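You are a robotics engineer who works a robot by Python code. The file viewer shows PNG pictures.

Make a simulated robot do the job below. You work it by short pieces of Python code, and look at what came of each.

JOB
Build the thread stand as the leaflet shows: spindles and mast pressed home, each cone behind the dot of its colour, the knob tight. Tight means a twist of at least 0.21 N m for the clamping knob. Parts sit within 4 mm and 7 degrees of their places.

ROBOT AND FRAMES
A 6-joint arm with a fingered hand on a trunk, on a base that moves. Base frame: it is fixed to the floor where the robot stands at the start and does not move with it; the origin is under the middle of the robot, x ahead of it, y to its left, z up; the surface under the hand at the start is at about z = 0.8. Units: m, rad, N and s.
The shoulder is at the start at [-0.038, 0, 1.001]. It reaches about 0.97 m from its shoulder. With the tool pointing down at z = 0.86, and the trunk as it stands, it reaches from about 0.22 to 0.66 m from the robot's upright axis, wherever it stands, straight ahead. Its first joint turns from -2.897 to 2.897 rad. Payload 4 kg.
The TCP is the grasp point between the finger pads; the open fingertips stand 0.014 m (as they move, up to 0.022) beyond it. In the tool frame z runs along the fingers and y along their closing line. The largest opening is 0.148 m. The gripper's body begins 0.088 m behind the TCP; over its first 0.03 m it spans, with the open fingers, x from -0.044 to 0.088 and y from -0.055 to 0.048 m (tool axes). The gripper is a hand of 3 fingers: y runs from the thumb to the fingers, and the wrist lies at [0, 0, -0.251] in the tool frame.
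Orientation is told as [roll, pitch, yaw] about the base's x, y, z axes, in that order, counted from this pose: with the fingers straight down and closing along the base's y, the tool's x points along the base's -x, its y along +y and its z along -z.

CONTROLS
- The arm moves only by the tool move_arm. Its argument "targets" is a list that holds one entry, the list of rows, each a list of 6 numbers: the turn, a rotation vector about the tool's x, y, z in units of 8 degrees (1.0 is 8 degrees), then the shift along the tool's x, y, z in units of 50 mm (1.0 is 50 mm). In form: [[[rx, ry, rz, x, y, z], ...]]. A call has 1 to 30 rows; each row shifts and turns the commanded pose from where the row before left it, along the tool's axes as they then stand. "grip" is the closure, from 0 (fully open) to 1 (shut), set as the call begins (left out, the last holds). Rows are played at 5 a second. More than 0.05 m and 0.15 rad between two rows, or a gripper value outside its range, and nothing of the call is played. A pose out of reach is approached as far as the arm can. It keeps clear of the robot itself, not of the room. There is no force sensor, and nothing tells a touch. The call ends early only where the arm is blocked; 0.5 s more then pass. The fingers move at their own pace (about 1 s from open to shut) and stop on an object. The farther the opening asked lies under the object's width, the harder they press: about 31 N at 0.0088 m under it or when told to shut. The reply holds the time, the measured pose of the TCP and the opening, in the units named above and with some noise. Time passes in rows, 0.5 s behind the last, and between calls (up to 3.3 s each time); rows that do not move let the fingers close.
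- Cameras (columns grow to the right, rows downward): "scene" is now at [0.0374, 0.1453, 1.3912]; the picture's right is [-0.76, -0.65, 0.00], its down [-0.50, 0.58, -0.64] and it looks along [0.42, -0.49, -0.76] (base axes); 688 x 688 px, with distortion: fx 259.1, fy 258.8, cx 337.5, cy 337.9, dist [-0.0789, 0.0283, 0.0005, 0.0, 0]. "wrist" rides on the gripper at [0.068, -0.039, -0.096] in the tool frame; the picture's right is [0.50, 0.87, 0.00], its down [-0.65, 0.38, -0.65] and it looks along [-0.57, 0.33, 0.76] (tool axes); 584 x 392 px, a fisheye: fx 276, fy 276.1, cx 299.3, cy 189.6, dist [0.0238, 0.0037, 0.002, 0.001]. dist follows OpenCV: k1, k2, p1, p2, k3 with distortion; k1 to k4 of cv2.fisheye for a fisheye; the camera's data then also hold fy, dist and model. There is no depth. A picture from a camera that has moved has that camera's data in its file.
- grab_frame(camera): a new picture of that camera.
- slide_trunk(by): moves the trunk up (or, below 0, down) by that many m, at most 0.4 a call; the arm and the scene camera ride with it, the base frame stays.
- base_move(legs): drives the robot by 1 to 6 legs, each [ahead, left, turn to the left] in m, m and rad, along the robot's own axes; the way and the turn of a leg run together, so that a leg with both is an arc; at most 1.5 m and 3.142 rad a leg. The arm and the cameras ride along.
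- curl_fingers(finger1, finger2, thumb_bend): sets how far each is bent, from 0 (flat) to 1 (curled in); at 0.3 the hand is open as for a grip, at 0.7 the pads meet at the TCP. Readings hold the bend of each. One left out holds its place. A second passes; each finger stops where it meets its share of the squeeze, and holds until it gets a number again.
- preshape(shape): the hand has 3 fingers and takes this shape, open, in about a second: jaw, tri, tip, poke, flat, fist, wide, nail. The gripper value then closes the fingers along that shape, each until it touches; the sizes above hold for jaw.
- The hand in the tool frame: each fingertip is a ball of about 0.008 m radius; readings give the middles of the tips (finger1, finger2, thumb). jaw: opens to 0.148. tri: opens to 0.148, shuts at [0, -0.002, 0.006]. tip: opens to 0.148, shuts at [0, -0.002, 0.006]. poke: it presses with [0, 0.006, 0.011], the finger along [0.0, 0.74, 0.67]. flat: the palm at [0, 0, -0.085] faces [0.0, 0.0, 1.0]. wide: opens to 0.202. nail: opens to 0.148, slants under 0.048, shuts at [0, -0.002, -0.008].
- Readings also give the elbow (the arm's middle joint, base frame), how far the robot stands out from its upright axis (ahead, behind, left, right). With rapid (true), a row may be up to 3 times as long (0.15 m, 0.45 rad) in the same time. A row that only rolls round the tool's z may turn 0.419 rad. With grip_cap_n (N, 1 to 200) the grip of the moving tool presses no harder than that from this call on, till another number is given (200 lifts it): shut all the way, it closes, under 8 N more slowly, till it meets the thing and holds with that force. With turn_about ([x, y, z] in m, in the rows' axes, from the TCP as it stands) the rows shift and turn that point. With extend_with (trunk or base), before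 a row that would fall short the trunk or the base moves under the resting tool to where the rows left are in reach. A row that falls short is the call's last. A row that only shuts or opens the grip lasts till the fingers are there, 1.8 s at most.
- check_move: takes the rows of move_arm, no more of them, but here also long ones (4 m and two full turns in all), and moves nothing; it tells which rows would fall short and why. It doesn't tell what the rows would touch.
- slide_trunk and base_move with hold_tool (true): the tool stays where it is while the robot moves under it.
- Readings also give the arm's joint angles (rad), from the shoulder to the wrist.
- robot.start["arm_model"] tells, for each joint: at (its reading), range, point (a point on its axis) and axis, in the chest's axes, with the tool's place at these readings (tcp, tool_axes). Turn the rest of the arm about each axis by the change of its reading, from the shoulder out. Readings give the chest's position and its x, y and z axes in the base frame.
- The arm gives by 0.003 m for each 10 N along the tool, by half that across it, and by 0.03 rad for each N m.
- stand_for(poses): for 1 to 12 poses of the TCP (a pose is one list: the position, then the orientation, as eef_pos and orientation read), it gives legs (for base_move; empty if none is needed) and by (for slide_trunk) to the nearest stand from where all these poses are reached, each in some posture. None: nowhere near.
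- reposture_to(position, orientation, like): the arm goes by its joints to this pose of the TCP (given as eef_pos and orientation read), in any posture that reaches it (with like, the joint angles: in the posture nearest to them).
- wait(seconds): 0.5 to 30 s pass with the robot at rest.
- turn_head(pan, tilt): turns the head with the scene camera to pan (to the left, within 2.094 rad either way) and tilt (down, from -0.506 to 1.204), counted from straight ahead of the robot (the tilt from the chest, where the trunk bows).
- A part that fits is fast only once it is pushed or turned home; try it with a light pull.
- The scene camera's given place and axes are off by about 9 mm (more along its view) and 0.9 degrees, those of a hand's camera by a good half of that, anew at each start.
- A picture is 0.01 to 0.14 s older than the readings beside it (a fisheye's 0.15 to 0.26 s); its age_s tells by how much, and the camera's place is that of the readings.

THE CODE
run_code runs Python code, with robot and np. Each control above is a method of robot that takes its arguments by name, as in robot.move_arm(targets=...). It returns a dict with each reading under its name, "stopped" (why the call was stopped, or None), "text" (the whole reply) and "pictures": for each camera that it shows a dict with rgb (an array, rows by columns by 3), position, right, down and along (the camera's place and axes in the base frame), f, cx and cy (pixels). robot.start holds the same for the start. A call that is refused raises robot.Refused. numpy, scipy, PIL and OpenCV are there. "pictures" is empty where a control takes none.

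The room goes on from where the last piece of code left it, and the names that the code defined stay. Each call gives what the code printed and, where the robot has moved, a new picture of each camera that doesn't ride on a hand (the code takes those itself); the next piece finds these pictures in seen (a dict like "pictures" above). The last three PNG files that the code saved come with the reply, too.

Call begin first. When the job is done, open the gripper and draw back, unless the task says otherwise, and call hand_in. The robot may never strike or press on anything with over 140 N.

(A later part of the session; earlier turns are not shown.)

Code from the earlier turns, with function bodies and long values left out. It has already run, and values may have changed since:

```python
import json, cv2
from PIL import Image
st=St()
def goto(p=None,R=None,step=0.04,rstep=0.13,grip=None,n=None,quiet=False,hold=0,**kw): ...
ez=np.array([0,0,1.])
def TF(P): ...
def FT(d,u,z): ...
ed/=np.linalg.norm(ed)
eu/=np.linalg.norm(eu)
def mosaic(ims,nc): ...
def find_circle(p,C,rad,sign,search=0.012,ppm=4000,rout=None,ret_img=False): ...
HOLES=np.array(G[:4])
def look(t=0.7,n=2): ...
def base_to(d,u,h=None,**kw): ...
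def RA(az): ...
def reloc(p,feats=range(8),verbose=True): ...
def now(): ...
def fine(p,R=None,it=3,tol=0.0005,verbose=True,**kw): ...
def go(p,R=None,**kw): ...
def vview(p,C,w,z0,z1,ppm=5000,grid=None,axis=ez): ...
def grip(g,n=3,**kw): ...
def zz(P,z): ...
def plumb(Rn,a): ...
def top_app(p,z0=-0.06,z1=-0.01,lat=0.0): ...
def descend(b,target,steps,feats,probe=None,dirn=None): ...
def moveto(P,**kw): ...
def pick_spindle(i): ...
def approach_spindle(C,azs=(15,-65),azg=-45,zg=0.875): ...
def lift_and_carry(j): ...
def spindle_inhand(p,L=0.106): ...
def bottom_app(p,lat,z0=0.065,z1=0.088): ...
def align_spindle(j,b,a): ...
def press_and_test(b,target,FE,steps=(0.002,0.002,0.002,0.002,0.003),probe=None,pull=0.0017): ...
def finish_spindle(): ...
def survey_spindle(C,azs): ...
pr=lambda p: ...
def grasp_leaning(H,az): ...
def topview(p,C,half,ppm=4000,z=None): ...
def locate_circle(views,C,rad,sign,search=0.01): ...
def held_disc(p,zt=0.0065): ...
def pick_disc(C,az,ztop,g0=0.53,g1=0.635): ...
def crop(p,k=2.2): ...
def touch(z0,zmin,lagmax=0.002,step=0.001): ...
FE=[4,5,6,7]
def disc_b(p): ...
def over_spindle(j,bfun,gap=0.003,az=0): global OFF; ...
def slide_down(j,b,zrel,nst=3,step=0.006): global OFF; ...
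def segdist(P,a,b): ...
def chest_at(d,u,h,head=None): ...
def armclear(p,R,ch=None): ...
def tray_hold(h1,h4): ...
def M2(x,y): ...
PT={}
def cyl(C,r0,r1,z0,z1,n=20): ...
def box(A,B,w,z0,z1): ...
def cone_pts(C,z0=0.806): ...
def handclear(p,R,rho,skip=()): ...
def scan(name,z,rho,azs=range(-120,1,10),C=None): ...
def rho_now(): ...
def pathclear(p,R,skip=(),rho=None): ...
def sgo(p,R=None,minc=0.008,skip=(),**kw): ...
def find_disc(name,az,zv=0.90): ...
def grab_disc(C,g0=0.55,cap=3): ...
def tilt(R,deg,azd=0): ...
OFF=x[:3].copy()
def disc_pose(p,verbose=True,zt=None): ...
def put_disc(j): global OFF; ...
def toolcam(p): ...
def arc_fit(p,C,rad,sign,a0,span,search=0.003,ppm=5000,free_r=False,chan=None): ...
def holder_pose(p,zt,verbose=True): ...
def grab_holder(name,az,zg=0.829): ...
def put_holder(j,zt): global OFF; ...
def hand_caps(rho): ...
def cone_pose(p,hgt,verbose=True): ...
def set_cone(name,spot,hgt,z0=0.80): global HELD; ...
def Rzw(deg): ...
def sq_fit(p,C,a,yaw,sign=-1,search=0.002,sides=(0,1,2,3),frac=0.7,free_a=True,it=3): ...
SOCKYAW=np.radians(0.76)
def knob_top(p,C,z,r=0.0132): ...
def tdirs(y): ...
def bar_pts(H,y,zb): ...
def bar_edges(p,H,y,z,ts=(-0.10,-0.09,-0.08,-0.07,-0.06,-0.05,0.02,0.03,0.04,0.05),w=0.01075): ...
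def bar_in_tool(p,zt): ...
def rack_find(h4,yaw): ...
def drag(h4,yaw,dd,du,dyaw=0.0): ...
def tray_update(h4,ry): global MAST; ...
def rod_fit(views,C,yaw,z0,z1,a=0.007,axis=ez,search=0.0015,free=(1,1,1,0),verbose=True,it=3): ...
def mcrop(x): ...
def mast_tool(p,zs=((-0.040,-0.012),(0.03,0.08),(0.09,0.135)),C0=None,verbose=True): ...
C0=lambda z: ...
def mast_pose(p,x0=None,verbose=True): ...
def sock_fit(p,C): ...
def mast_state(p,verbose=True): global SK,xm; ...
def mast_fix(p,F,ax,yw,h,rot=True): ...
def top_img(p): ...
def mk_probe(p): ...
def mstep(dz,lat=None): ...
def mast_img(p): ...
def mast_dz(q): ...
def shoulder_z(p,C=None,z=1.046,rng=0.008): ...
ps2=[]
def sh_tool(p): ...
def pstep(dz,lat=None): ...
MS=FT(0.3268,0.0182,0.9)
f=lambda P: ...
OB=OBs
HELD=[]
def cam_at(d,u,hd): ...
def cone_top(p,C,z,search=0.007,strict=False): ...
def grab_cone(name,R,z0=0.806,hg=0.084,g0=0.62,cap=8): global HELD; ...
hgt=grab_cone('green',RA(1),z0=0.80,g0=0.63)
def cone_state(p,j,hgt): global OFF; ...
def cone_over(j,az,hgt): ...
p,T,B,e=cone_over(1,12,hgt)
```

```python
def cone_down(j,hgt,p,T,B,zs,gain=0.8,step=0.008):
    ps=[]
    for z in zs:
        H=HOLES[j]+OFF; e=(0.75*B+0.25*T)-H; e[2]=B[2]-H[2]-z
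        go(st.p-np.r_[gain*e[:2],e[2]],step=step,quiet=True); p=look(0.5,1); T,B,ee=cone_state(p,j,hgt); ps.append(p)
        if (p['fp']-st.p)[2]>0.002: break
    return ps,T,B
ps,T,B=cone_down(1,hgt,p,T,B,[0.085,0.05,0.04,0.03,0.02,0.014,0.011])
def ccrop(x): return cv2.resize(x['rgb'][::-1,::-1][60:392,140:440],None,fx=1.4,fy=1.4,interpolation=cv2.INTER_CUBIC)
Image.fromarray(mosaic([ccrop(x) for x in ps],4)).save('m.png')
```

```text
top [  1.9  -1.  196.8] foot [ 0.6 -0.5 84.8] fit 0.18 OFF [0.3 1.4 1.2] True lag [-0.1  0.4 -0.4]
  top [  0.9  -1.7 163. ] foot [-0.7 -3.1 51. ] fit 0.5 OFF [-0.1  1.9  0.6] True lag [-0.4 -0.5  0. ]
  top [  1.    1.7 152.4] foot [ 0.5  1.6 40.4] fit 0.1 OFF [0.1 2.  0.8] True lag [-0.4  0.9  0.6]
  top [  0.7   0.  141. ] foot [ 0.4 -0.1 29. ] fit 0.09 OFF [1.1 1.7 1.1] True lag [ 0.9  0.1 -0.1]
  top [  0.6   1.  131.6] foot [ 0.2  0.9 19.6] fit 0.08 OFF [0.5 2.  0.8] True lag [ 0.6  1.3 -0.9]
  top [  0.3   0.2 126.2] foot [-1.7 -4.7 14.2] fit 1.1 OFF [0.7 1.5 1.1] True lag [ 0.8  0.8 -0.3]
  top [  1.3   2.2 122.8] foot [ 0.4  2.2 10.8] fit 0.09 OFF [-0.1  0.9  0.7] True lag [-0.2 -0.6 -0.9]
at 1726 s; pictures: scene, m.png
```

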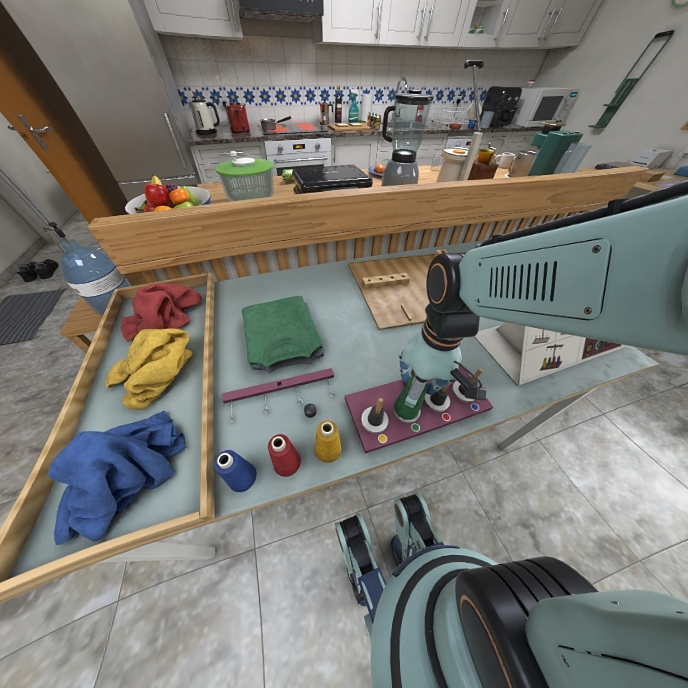

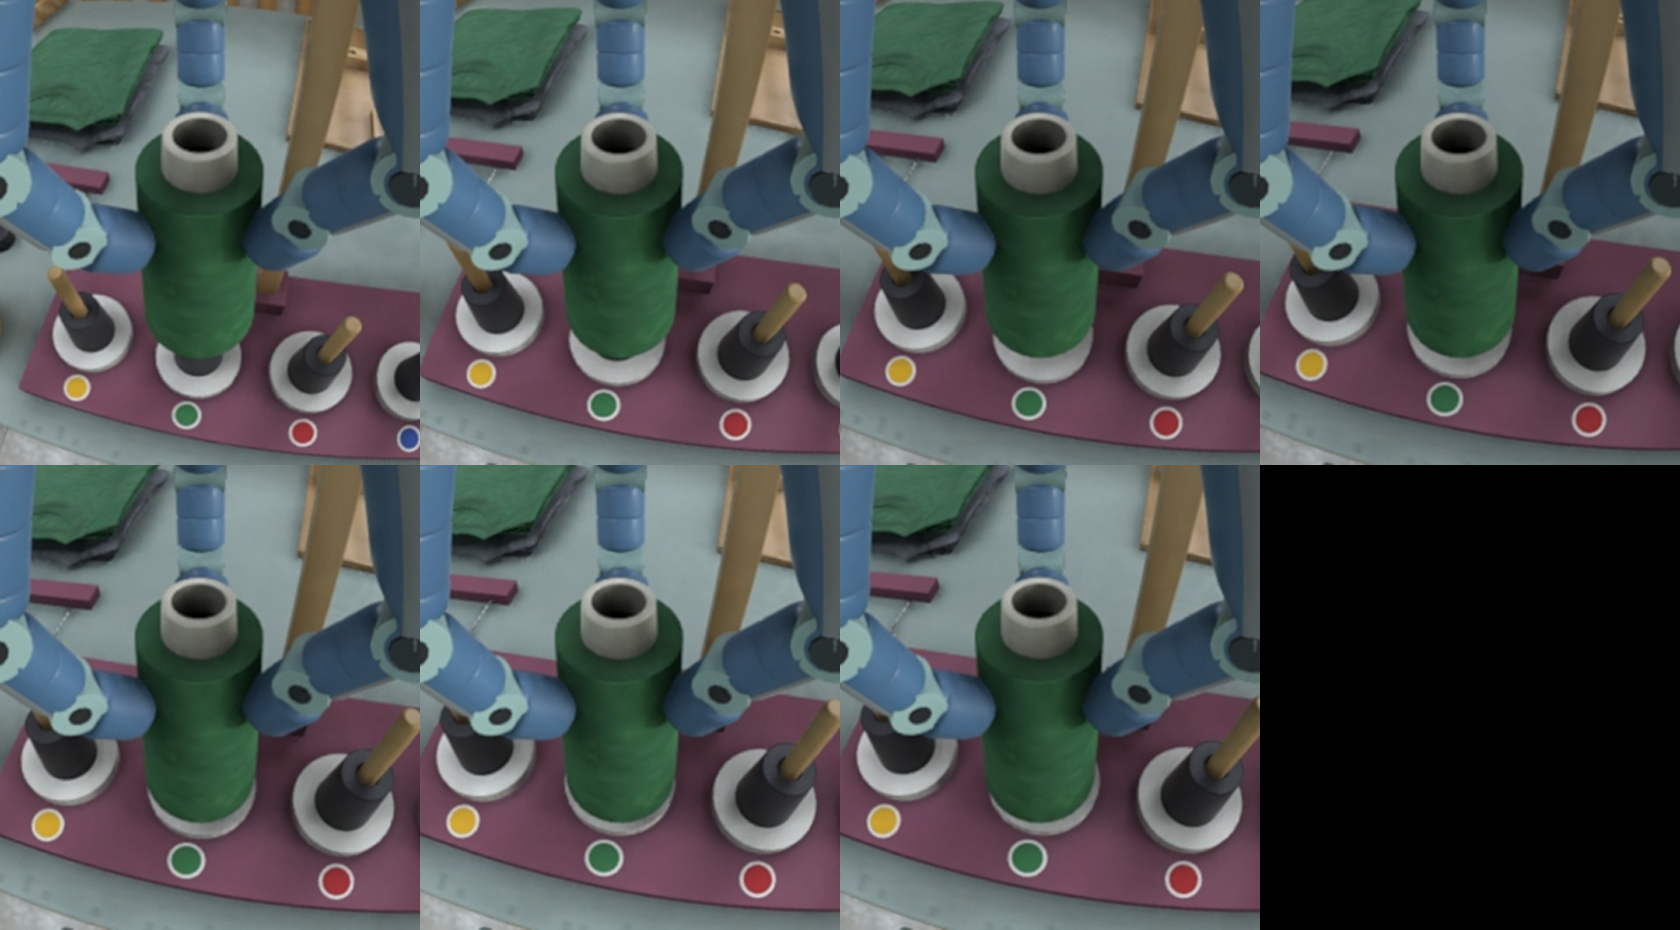

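```python
def cone_down(j,hgt,p,T,B,zs,gain=0.8,step=0.008):
    global OFF
    tb=p['fR'].T@(B-p['fp']); tt=p['fR'].T@(T-p['fp']); ps=[]
    for z in zs:
        H=HOLES[j]+OFF; e=(0.75*B+0.25*T)-H; e[2]=B[2]-H[2]-z
        go(st.p-np.r_[gain*e[:2],e[2]],step=step,quiet=True); p=look(0.5,1); T,B2,ee=cone_state(p,j,hgt); ps.append(p)
        B=p['fp']+p['fR']@tb
        if ee<0.00015 and np.linalg.norm(B2-B)<0.002: B=B2; tb=p['fR'].T@(B-p['fp'])
        if (p['fp']-st.p)[2]>0.0015: break
    return ps,T,B
def cone_release(j,name,g=0.67):
    global HELD
    grip(g,n=3); HELD=[]; p2=look(); x=reloc(p2,FE,verbose=False); C=cone_top(p2,HOLES[j]+OFF,0.936+OFF[2])
    print('  top-hole',np.round(TF(C-HOLES[j]-x[:3])*1000,1) if x is not None else None)
    go(st.p+ez*0.06,step=0.012,quiet=True); p3=look(0.5,1); PT[name]=C; OB[name]=cone_pts(HOLES[j],0.824); return [p2,p3]
ps,T,B=cone_down(1,hgt,ps[-1],T,B,[0.010,0.008,0.0065,0.005],step=0.002)
ps+=cone_release(1,'green')
Image.fromarray(mosaic([ccrop(x) for x in ps[-4:]],4)).save('m.png')
```

```text
top [  0.9   0.5 121.4] foot [-0.9 -2.1  9.4] fit 0.77 OFF [0.4 1.2 0.9] True lag [ 0.4 -0.2 -1.3]
  top [  1.   -0.1 121.2] foot [-1.4 -2.6  9.2] fit 0.72 OFF [0.2 2.  0.5] True lag [ 0.3  0.2 -0.5]
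  top [  1.1   0.9 119.9] foot [-1.  -2.   7.9] fit 0.34 OFF [0.4 1.7 1. ] True lag [0.4 0.7 1.3]
  top [  2.2   0.8 119. ] foot [-0.4 -1.9  7. ] fit 0.4 OFF [0.3 1.4 1. ] True lag [0.5 0.1 3.4]
grip 0.67 open 0.0501 tips [ 28.   15.6   5.5 -29.3  15.5   6.5  -0.6 -32.6   6. ] stop None
  neck [0.2699 0.0589 0.937 ] 7.66 0.07 rim [0.2696 0.0589 0.937 ] 10.69
  top-hole [  1.1   0.7 119.9]
at 1735 s; pictures: scene, m.png
```

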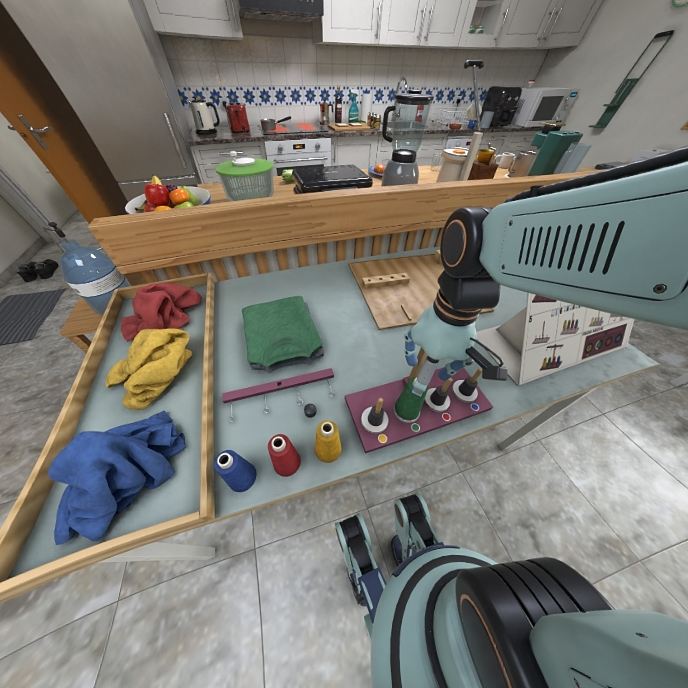

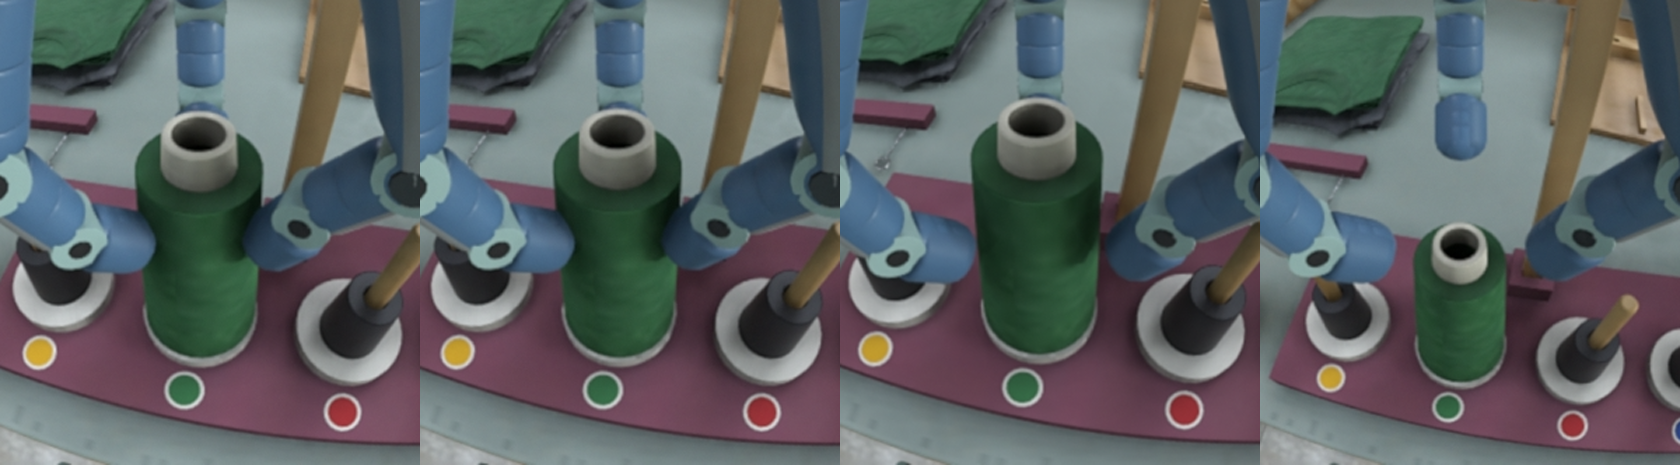

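```python
def leave(j):
    sgo(zz(st.p,1.02),minc=0.003,step=0.025); u=TF(st.p)[1]
    sgo(FT(0.222 if j>=2 else 0.25,u,1.02),minc=0.008); sgo(FT(0.222 if j>=2 else 0.25,0.19,1.02),minc=0.008)
def cone_over(j,az,hgt):
    sgo(zz(st.p,1.048),step=0.025,minc=0.003)
    H=HOLES[j]+OFF; dd=0.245 if j<2 else 0.222
    sgo(FT(dd,0.19,1.048),RA(az)); sgo(FT(dd,TF(H)[1],1.048),minc=0.008); sgo(zz(H,1.048),minc=0.008,step=0.015)
    moveto(zz(H,0.918+hgt),step=0.012)
    p=look(); T,B,e=cone_state(p,j,hgt); return p,T,B,e
leave(1)
sgo(zz(PT['red'],1.0),RA(0))
hgt=grab_cone('red',RA(0),z0=0.80,g0=0.63); print(hgt)
p,T,B,e=cone_over(2,-6,hgt)
Image.fromarray(p['rgb'][::-1,::-1]).save('w.png')
```

```text
grip 0.63 open 0.0551 tips [ 30.5  18.6   5.7 -30.   17.1   6.   -0.2 -35.3   5.3] stop None
  neck [0.242  0.3359 0.912 ] 7.54 0.04 rim [0.2418 0.3358 0.912 ] 10.68
  neck [0.242 0.336 0.912] 7.61 0.06 rim [0.2417 0.336  0.912 ] 10.7
grip 1.0 open 0.0354 tips [ 22.9  14.4   6.  -22.5  13.4   5.9   0.9 -24.8   5.8] stop None
  neck [0.244  0.3369 0.9252] 7.6 0.09 rim [0.2438 0.3369 0.9252] 10.75
0.0367 [[0.0229, 0.0144, 0.006], [-0.0225, 0.0134, 0.0059], [0.0009, -0.0248, 0.0058]]
0.08855352877410916
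  top [ -0.4   2.2 212.6] foot [ -1.1   2.1 100.6] fit 0.11 OFF [0.7 1.3 1.4] True lag [ 0.   0.7 -0.8]
at 1756 s; pictures: scene, g.png, w.png
```

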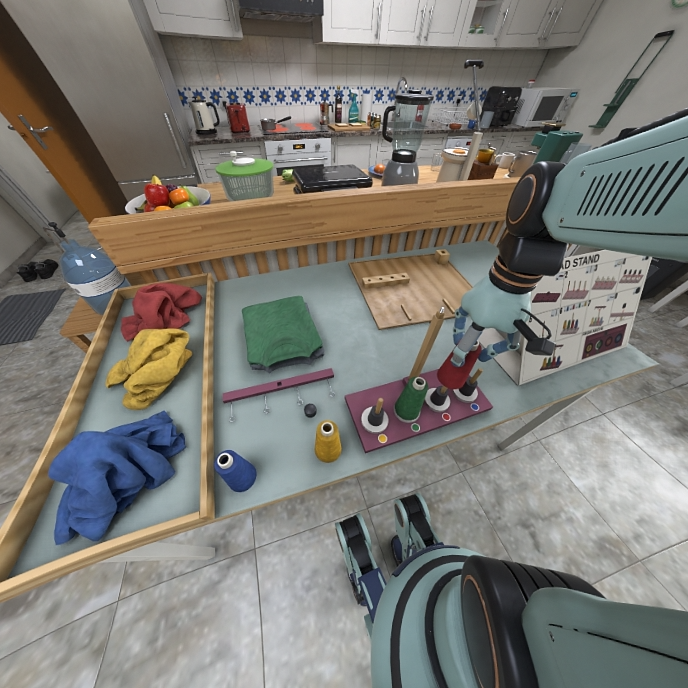

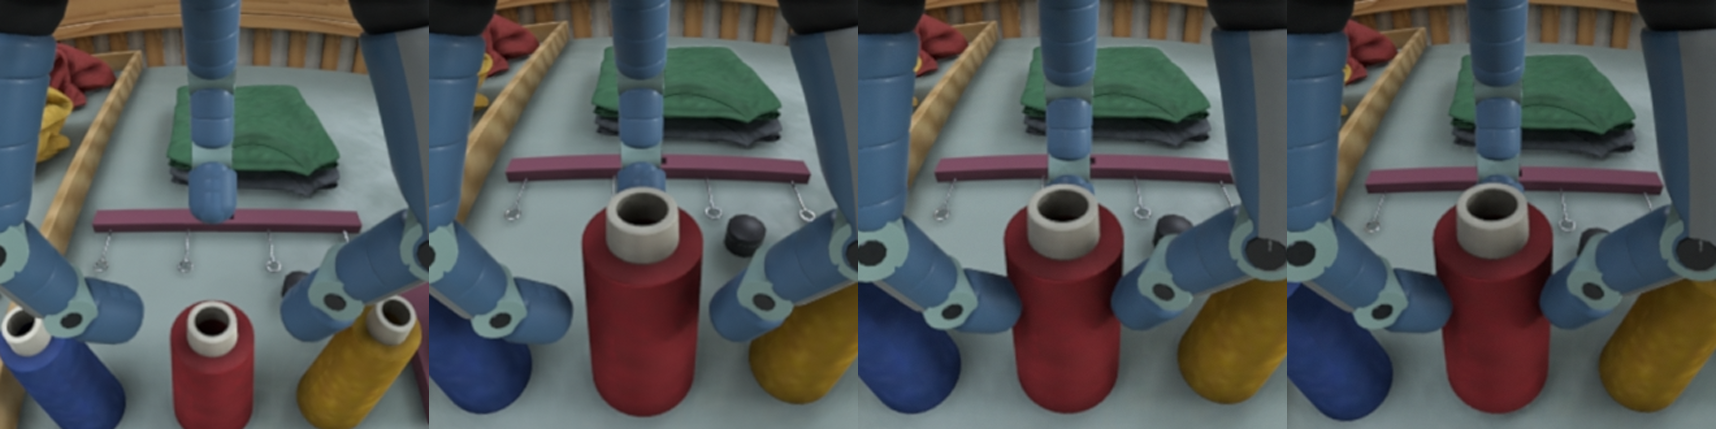

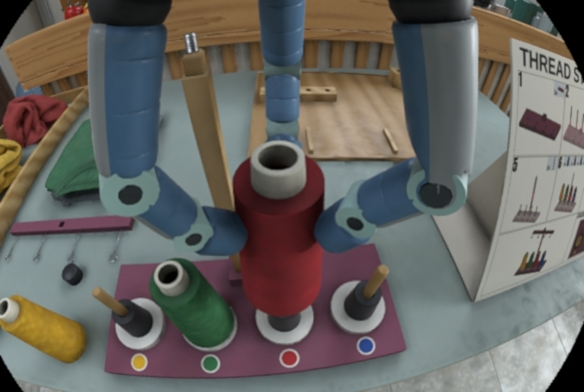

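```python
ps,T,B=cone_down(2,hgt,p,T,B,[0.085,0.05,0.038,0.025,0.014])
assert (now()[0]-st.p)[2]<0.0015
ps2,T,B=cone_down(2,hgt,ps[-1],T,B,[0.010,0.008,0.0065],step=0.002)
ps2+=cone_release(2,'red')
Image.fromarray(mosaic([ccrop(x) for x in [ps[2]]+ps2[-3:]],4)).save('m.png')
```

```text
top [  0.7   0.5 197.2] foot [-0.1  0.3 85.2] fit 0.08 OFF [0.2 0.9 1.3] True lag [-0.2  0.3 -0.7]
  top [  0.5  -1.  162.3] foot [-1.3 -0.2 50.3] fit 0.16 OFF [0.  1.2 1.1] True lag [-1.  -0.2 -0.6]
  top [  0.5  -0.2 151. ] foot [-1.1  0.6 39. ] fit 0.08 OFF [0.4 1.7 1.4] True lag [-1.1  0.5  0.7]
  top [  0.4  -0.1 137.1] foot [-0.5  0.2 25.1] fit 0.08 OFF [0.4 1.4 1.2] True lag [-1.3  0.4  0.6]
  top [  0.4  -0.  126.6] foot [-2.2 -3.1 14.6] fit 0.68 OFF [1.  1.2 1.5] True lag [-1.   0.2  1.5]
Traceback (most recent call last):
  File "code180", line 2, in <module>
    assert (now()[0]-st.p)[2]<0.0015
           ^^^^^^^^^^^^^^^^^^^^^^^^^
AssertionError
at 1762 s; pictures: scene
```

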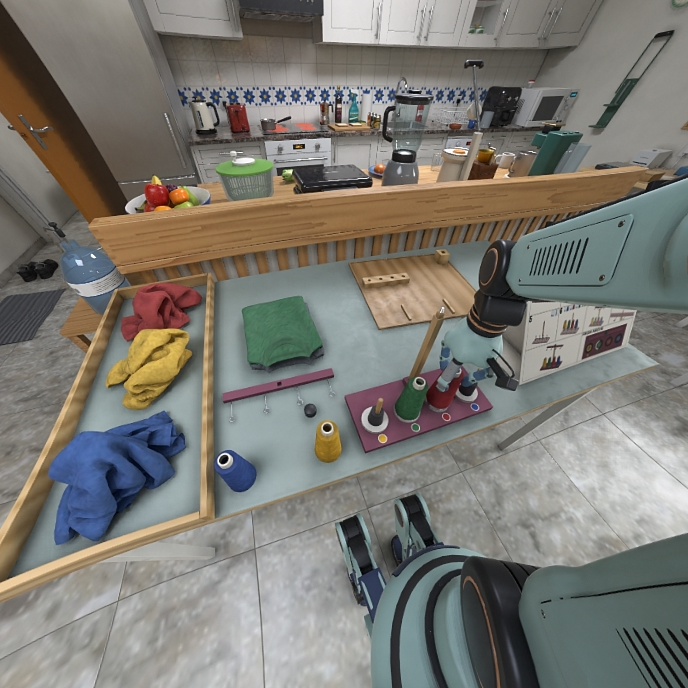

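```python
ps2=[ps[-1]]
for i in range(4):
    goto(st.p-ez*0.002,quiet=True); p=look(0.5,1); T,B,e=cone_state(p,2,hgt); ps2.append(p); print(p['tp'][2]-st.p[2])
    if (p['fp']-st.p)[2]>0.003: break
Image.fromarray(mosaic([ccrop(x) for x in ps2[-4:]],4)).save('m.png')
```

```text
top [  0.5  -0.1 124.2] foot [-1.7 -2.5 12.2] fit 0.61 OFF [0.6 1.  1.2] True lag [-1.3  0.   0.9]
-0.0007090110596100763
  top [  0.7   0.5 122.1] foot [-1.  -1.5 10.1] fit 0.93 OFF [0.9 0.6 1.4] True lag [-0.8  0.2  0.9]
0.0002909889403899246
  top [  1.8   0.  120. ] foot [0.9 0.2 8. ] fit 0.12 OFF [0.7 1.2 1.3] True lag [0.2 0.3 0.8]
9.098894038994665e-05
  top [  2.2   0.4 119.5] foot [0.9 0.6 7.5] fit 0.16 OFF [0.2 1.  0.7] True lag [-0.6  0.8  1.6]
0.0013909889403899145
at 1767 s; pictures: scene, m.png
```

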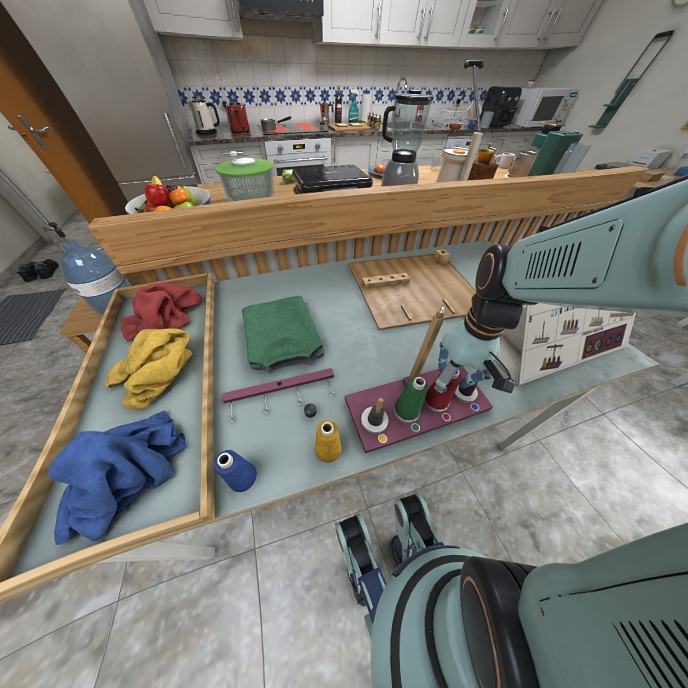

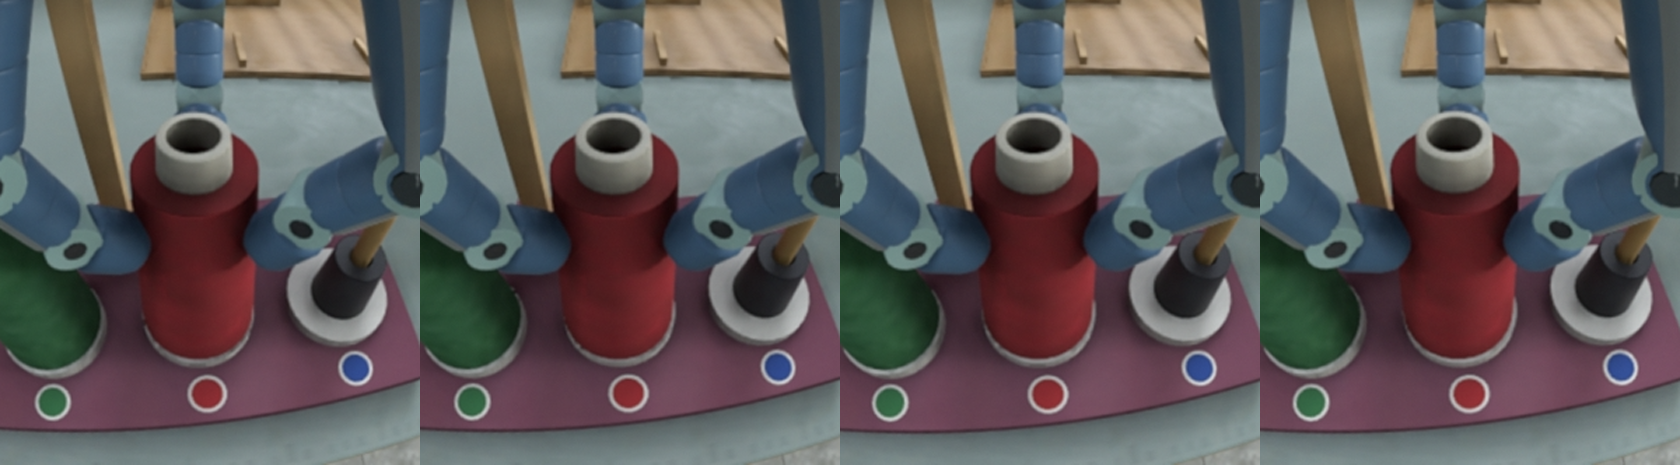

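```python
rel=cone_release(2,'red')
Image.fromarray(mosaic([ccrop(x) for x in rel],2)).save('m.png')
leave(2)
sgo(zz(PT['blue'],1.0),RA(0))
hgt=grab_cone('blue',RA(0),z0=0.80,g0=0.63); print(hgt)
p,T,B,e=cone_over(3,10,hgt)
Image.fromarray(p['rgb'][::-1,::-1]).save('w.png')
```

```text
grip 0.67 open 0.0502 tips [ 28.6  15.5   6.5 -28.3  16.6   6.4   0.9 -33.2   6.3] stop None
  neck [ 0.271  -0.0197  0.9367] 7.61 0.08 rim [ 0.2708 -0.0199  0.9367] 10.6
  top-hole [  1.9   0.7 119.9]
grip 0.63 open 0.0551 tips [ 29.6  18.1   6.3 -30.3  17.2   5.3  -0.6 -35.3   6. ] stop None
  neck [0.2378 0.4258 0.912 ] 7.56 0.05 rim [0.2375 0.4258 0.912 ] 10.61
  neck [0.2371 0.4256 0.912 ] 7.52 0.07 rim [0.2368 0.4256 0.912 ] 10.64
grip 1.0 open 0.0364 tips [ 21.6  13.    6.4 -21.9  13.4   5.7  -0.3 -24.4   6.8] stop None
  neck [0.2394 0.4271 0.9238] 7.68 0.05 rim [0.2392 0.427  0.9238] 10.83
0.0367 [[0.0231, 0.0134, 0.0062], [-0.0222, 0.0134, 0.0053], [-0.0003, -0.0244, 0.0068]]
0.08974197313768362
Traceback (most recent call last):
  File "code182", line 6, in <module>
    p,T,B,e=cone_over(3,10,hgt)
            ~~~~~~~~~^^^^^^^^^^
  File "code179", line 7, in cone_over
    sgo(FT(dd,0.19,1.048),RA(az)); sgo(FT(dd,TF(H)[1],1.048),minc=0.008); sgo(zz(H,1.048),minc=0.008,step=0.015)
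                                   ~~~^^^^^^^^^^^^^^^^^^^^^^^^^^^^^^^^^^
  File "code84", line 14, in sgo
    return go(p,R,**kw)
  File "code31", line 20, in go
    if not tx.startswith('every'): raise RuntimeError(tx)
                                   ^^^^^^^^^^^^^^^^^^^^^^
RuntimeError: would fall short: row 6, 7, 8 (row 6: the arm would meet the robot's body; short by 0.01 m and 0.0 rad; the last pose is in reach with the trunk moved by 0.05 m; with extend_with the robot looks for a place from which the rows are in reach)
fingertips at the last pose, as now bent (base frame): [[0.159, -0.153, 1.042], [0.191, -0.183, 1.042], [0.149, -0.196, 1.041]]
at 1788 s; pictures: scene, m.png, g.png
```

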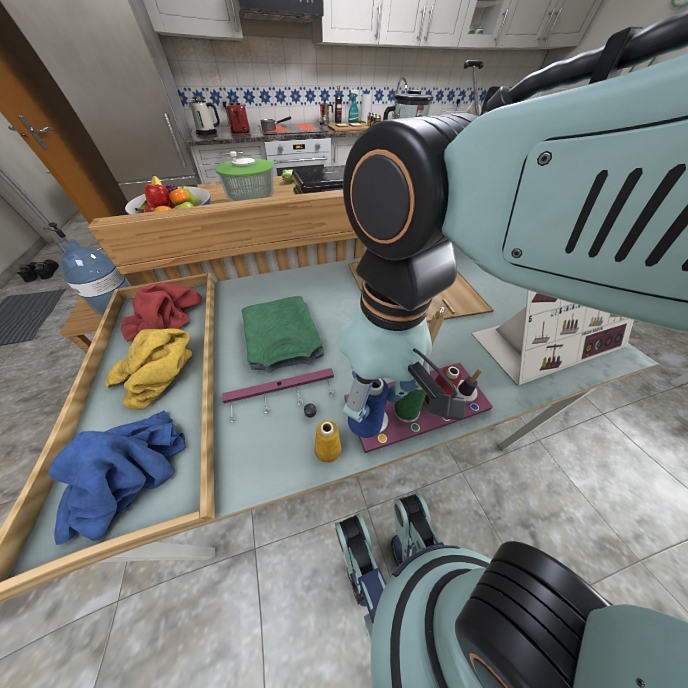

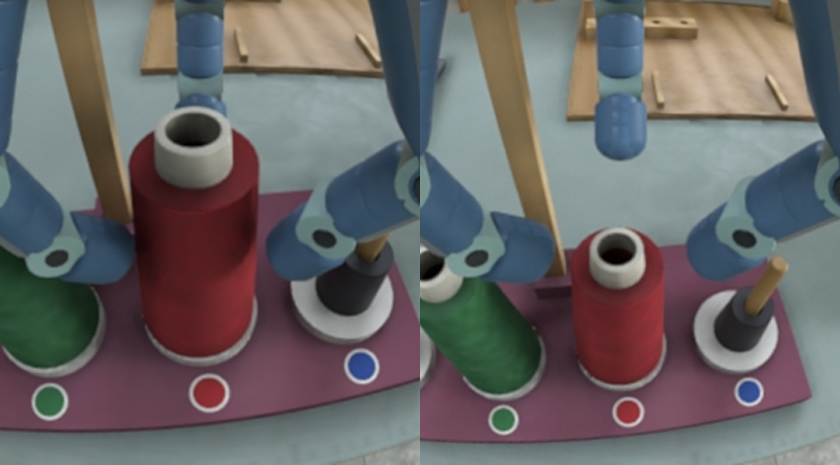

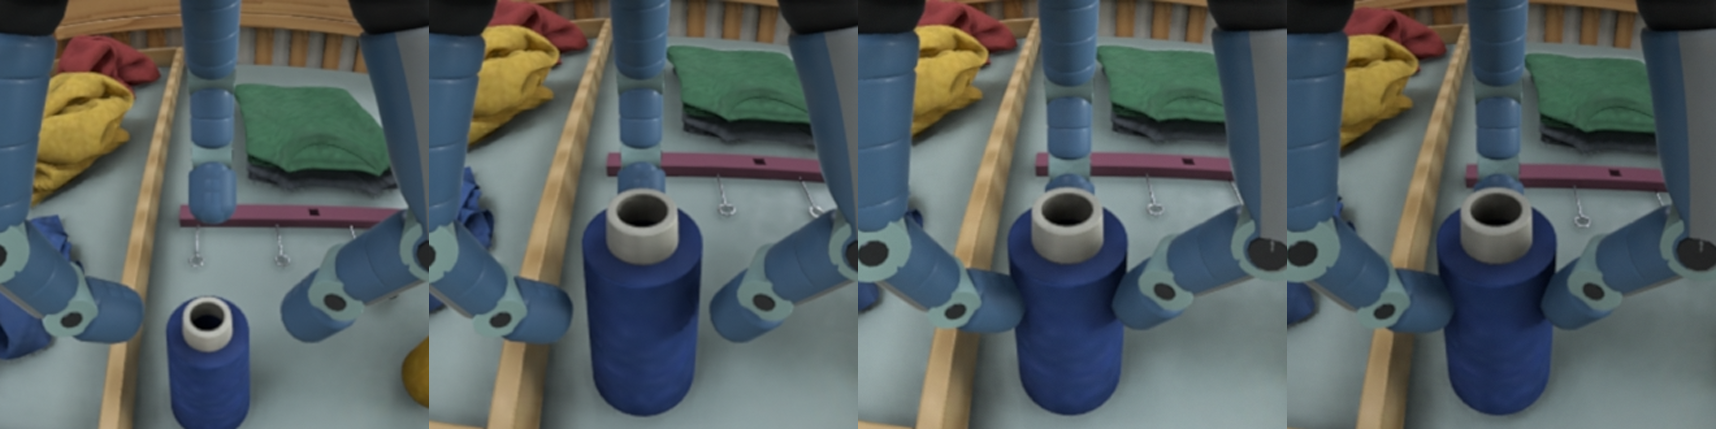

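```python
base_to(-0.018,0.0)
H=HOLES[3]+OFF
sgo(FT(0.222,TF(H)[1],1.048),RA(10),minc=0.008); sgo(zz(H,1.048),minc=0.008,step=0.015)
moveto(zz(H,0.918+hgt),step=0.012)
p=look(); T,B,e=cone_state(p,3,hgt); assert e<0.00025
ps,T,B=cone_down(3,hgt,p,T,B,[0.085,0.05,0.038,0.025,0.014])
print(TF(B-HOLES[3]-OFF))
Image.fromarray(mosaic([ccrop(x) for x in [p]+ps[-3:]],4)).save('m.png')
```

```text
base (array([-0.022,  0.003]), -0.399) stop None t 1789.8 tcp [0.2188 0.0811 1.0474]
  top [ -1.1   0.6 213.1] foot [ -3.1   1.7 101.1] fit 0.13 OFF [0.9 0.6 0.8] True lag [-0.7  0.4  1.2]
  top [  2.1  -0.3 196.4] foot [ 0.1  0.7 84.4] fit 0.11 OFF [0.7 0.8 0.8] True lag [0.3 0.9 0.5]
  top [  0.2   0.3 162.7] foot [-1.9  1.3 50.7] fit 0.15 OFF [0.6 0.3 0.3] True lag [-1.3  1.4  0.8]
  top [  1.2  -1.4 149.5] foot [-0.6 -0.4 37.5] fit 0.05 OFF [1.4 0.7 1. ] True lag [-0.6  0.8  1. ]
  top [  1.3  -0.4 137.2] foot [-0.4  0.4 25.2] fit 0.05 OFF [1.7 0.  0.8] True lag [-0.3  0.6  1. ]
  top [  1.8  -1.2 126.6] foot [-1.7 -4.1 14.6] fit 0.91 OFF [0.8 0.9 0.7] True lag [-0.7  0.8  1.5]
[-0.0001 -0.0003  0.0146]
at 1802 s; pictures: scene, m.png
```

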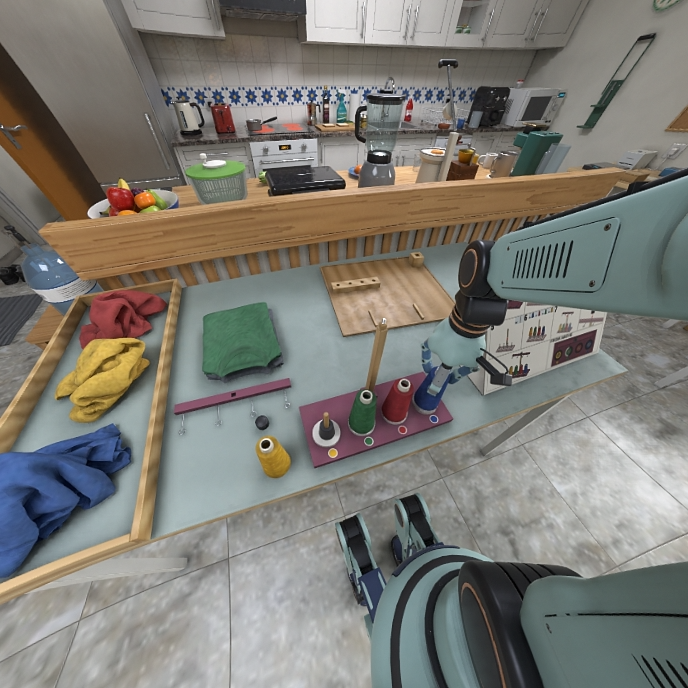

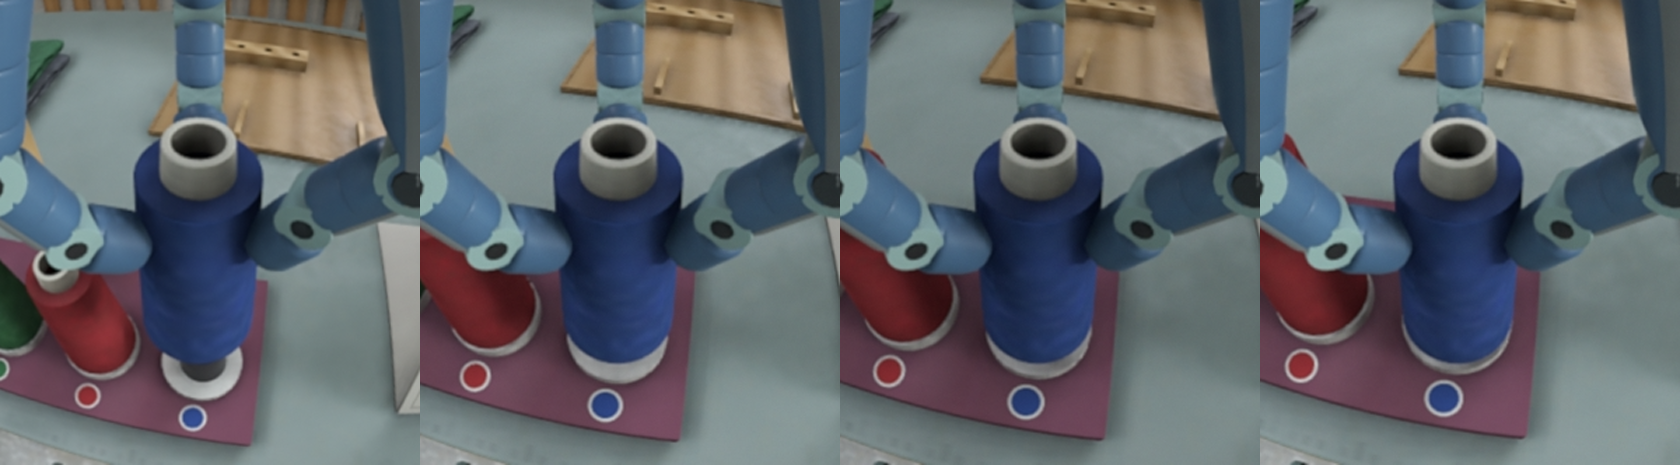

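```python
def cone_seat(j,hgt,B):
    h=(B-HOLES[j]-OFF)[2]; goto(st.p-ez*(h-0.0068),step=0.002,quiet=True); p=look(0.5,1); cone_state(p,j,hgt); return p
q=cone_seat(3,hgt,B); rel=cone_release(3,'blue')
Image.fromarray(mosaic([ccrop(x) for x in [q]+rel],3)).save('m.png')
leave(3)
sgo(zz(PT['yellow'],1.0),RA(0))
hgt=grab_cone('yellow',RA(0),z0=0.80,g0=0.63); print(hgt)
p,T,B,e=cone_over(0,-12,hgt)
Image.fromarray(p['rgb'][::-1,::-1]).save('w.png')
```

```text
top [  1.9  -0.6 119.2] foot [-0.7 -2.2  7.2] fit 0.41 OFF [0.8 0.4 0.8] True lag [-0.8  0.4  1.9]
grip 0.67 open 0.0499 tips [ 27.1  15.6   5.8 -28.8  16.5   6.1   0.3 -31.9   6.4] stop None
  neck [ 0.2734 -0.0994  0.9368] 7.69 0.06 rim [ 0.2734 -0.0994  0.9368] 10.67
  top-hole [  1.3  -0.6 119.4]
grip 0.63 open 0.0555 tips [ 30.3  18.2   5.7 -30.8  18.4   6.4   0.4 -35.4   6. ] stop None
  neck [0.2445 0.2481 0.912 ] 7.56 0.05 rim [0.2444 0.2481 0.912 ] 10.6
  neck [0.2432 0.2475 0.912 ] 7.53 0.05 rim [0.2429 0.2474 0.912 ] 10.55
grip 1.0 open 0.0387 tips [ 21.7  12.8   5.4 -22.3  12.2   5.   -0.3 -26.6   5.4] stop None
  neck [0.2443 0.2493 0.9241] 7.59 0.06 rim [0.2442 0.2493 0.9241] 10.64
0.0387 [[0.0217, 0.0128, 0.0054], [-0.0218, 0.0127, 0.0052], [-0.0003, -0.0266, 0.0054]]
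0.089912227109889
  top [ -2.5   1.7 214. ] foot [ -3.9   0.8 102. ] fit 0.2 OFF [ 0.6 -0.2  0.5] True lag [-1.6  1.1  0.4]
at 1828 s; pictures: scene, m.png, g.png, w.png
```

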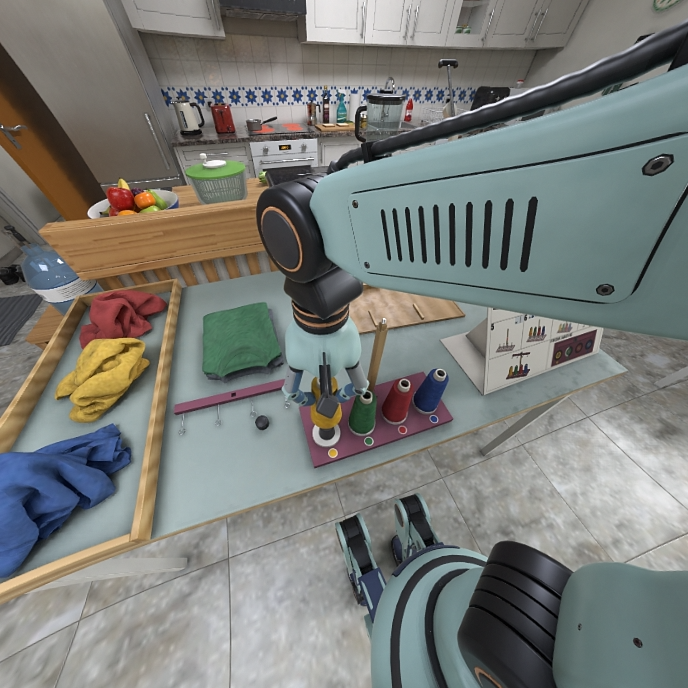

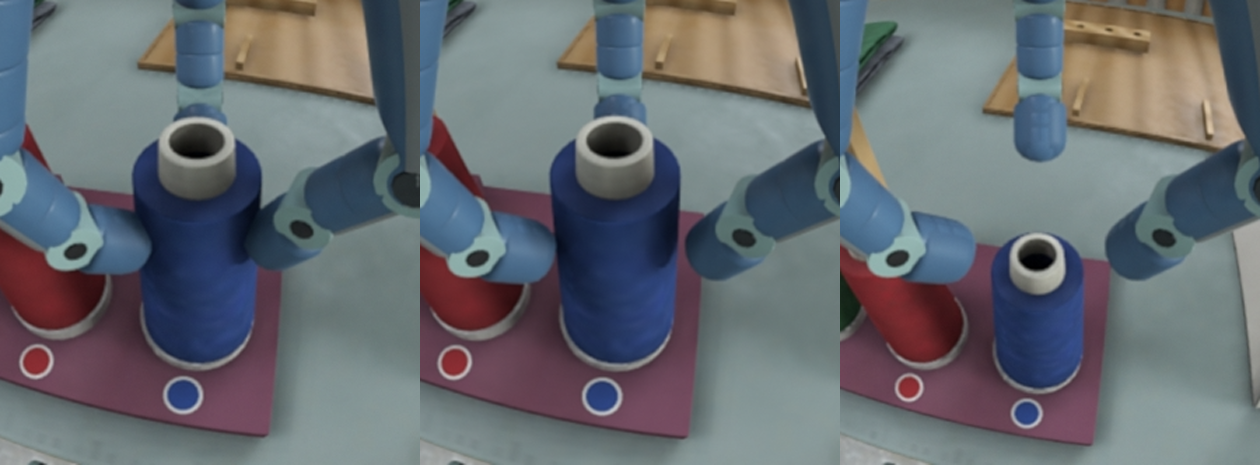

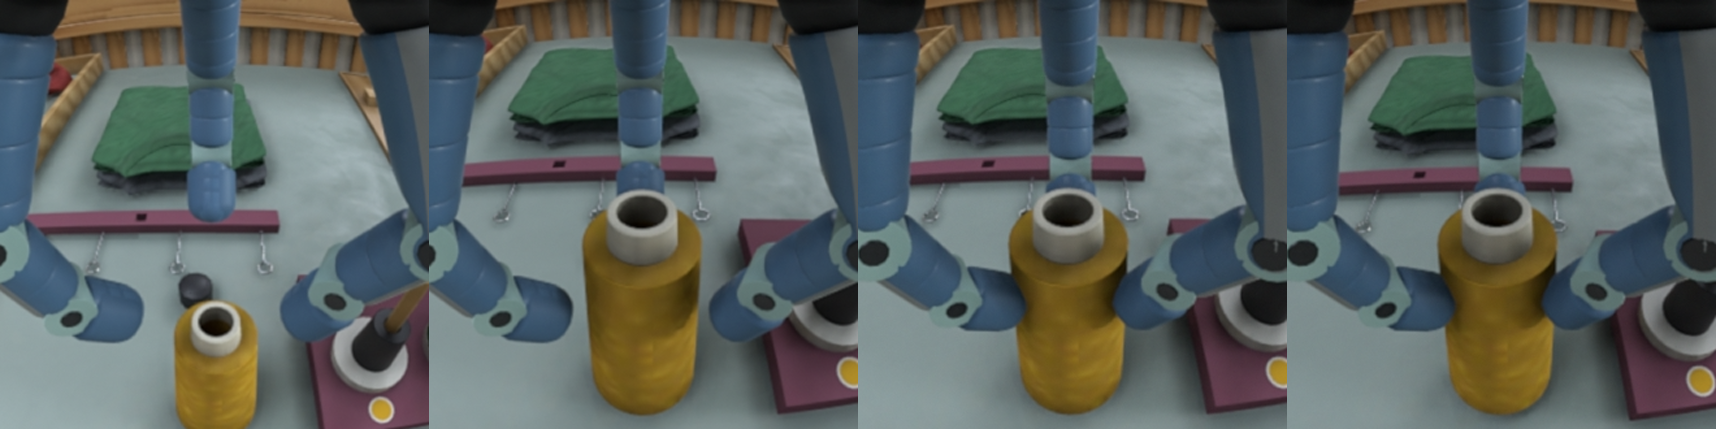

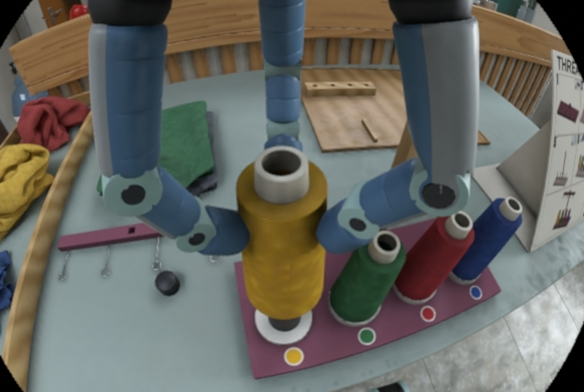

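```python
ps,T,B=cone_down(0,hgt,p,T,B,[0.085,0.05,0.038,0.025,0.014])
h=(B-HOLES[0]-OFF)[2]; print(h)
assert h<0.017
q=cone_seat(0,hgt,B); rel=cone_release(0,'yellow')
Image.fromarray(mosaic([ccrop(x) for x in [ps[2],q]+rel],4)).save('m.png')
```

```text
top [  1.2   0.4 197.2] foot [-0.  -0.1 85.2] fit 0.11 OFF [1.1 1.  0.2] True lag [-0.2  1.9  0.4]
  top [  0.6  -0.8 161.2] foot [-1.6 -2.  49.2] fit 0.44 OFF [1.5 0.6 0.4] True lag [ 0.3  0.6 -0.2]
  top [  1.   -0.9 150.9] foot [ 0.8 -0.3 38.9] fit 0.08 OFF [1.1 0.5 0.4] True lag [ 0.4 -0.3  0.7]
  top [  0.8   1.2 137.2] foot [ 0.4  1.5 25.2] fit 0.1 OFF [0.8 0.3 0.3] True lag [0.5 1.2 0.8]
  top [  0.3  -1.5 125.8] foot [-2.2  0.2 13.8] fit 1.03 OFF [0.9 0.1 0.3] True lag [-0.2  0.3  0.6]
0.013810757611419184
  top [  0.9  -0.4 120.5] foot [-0.4  1.   8.5] fit 0.4 OFF [1.9 0.6 0.8] True lag [1.  1.3 2.7]
grip 0.67 open 0.0494 tips [ 26.8  16.5   5.3 -26.8  15.2   6.1  -0.4 -31.9   5.8] stop None
  neck [0.2703 0.1353 0.9368] 7.64 0.08 rim [0.2701 0.1353 0.9368] 10.66
  top-hole [  1.3  -0.  120.1]
at 1841 s; pictures: scene, m.png
```

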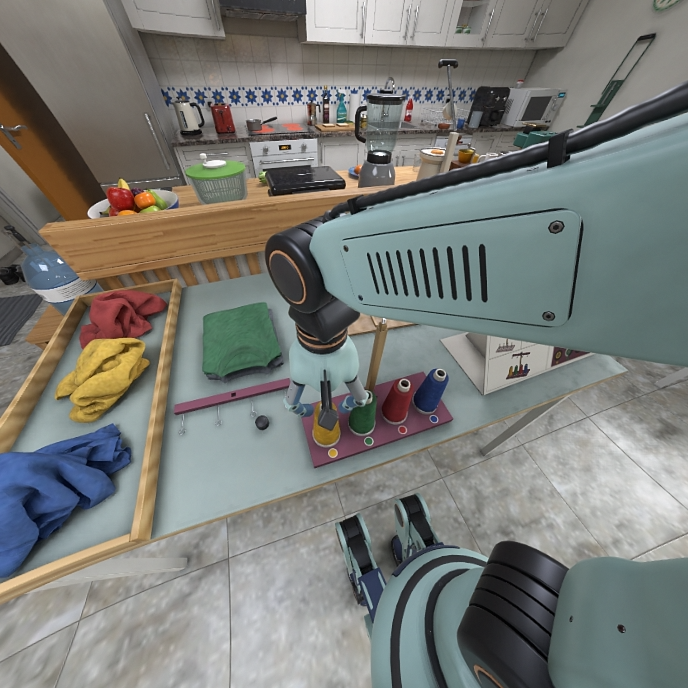

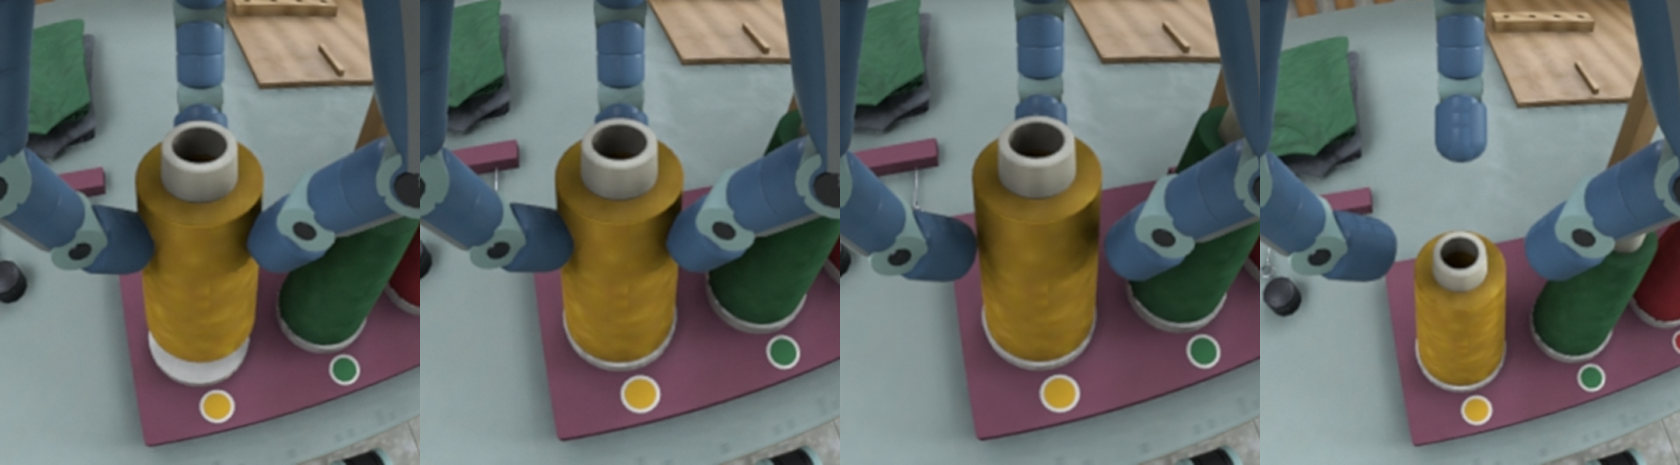

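```python
sgo(zz(st.p,1.12),minc=0.003,step=0.025)
base_to(-0.01,0.08)
grip(0.5,n=2,grip_cap_n=200)
TV=[]
for az,dd,du,z in [(-59,0.0075,0,1.095),(30,0,0,1.095),(-120,0,0,1.095),(-59,0.0075,0,1.07)]:
    sgo(zz(MS+ed*dd+eu*du,z),RA(az),minc=0.005); TV.append(look())
Cs,y,a=rod_fit(TV,zz(MS,1.025),SOCKYAW,-0.015,0.015)
for q in TV: print(shoulder_z(q,Cs,1.044))
Image.fromarray(mosaic([crop(q,1.4) for q in TV],4)).save('w.png')
Image.fromarray(np.hstack([vview(q,Cs,0.04,1.02,1.08,ppm=8000,grid=(0,)) for q in TV])).save('m.png')
```

```text
base (array([-0.0135,  0.0803]), -0.398) stop None t 1844.1 tcp [0.2793 0.2124 1.1191]
grip 0.5 open 0.0747 tips [ 39.2  23.4   4.2 -38.4  22.    5.1   0.  -45.    6.1] stop None
rod [0.3265 0.0188 1.025 ] yaw 0.82 w 14.0 res [-0.06 -0.32 -0.14  0.25 -0.08  0.11 -0.08  0.43  0.58  0.17 -0.11  0.04] W [1.  0.8 1.  1.  1.  1.  1.  1.  1.  1.  0.8 1. ]
[1.0461, 1.0462]
[1.0455, 1.0457]
[1.0442, 1.0458]
[1.0456, 1.0455]
at 1860 s; pictures: scene, w.png, m.png
```

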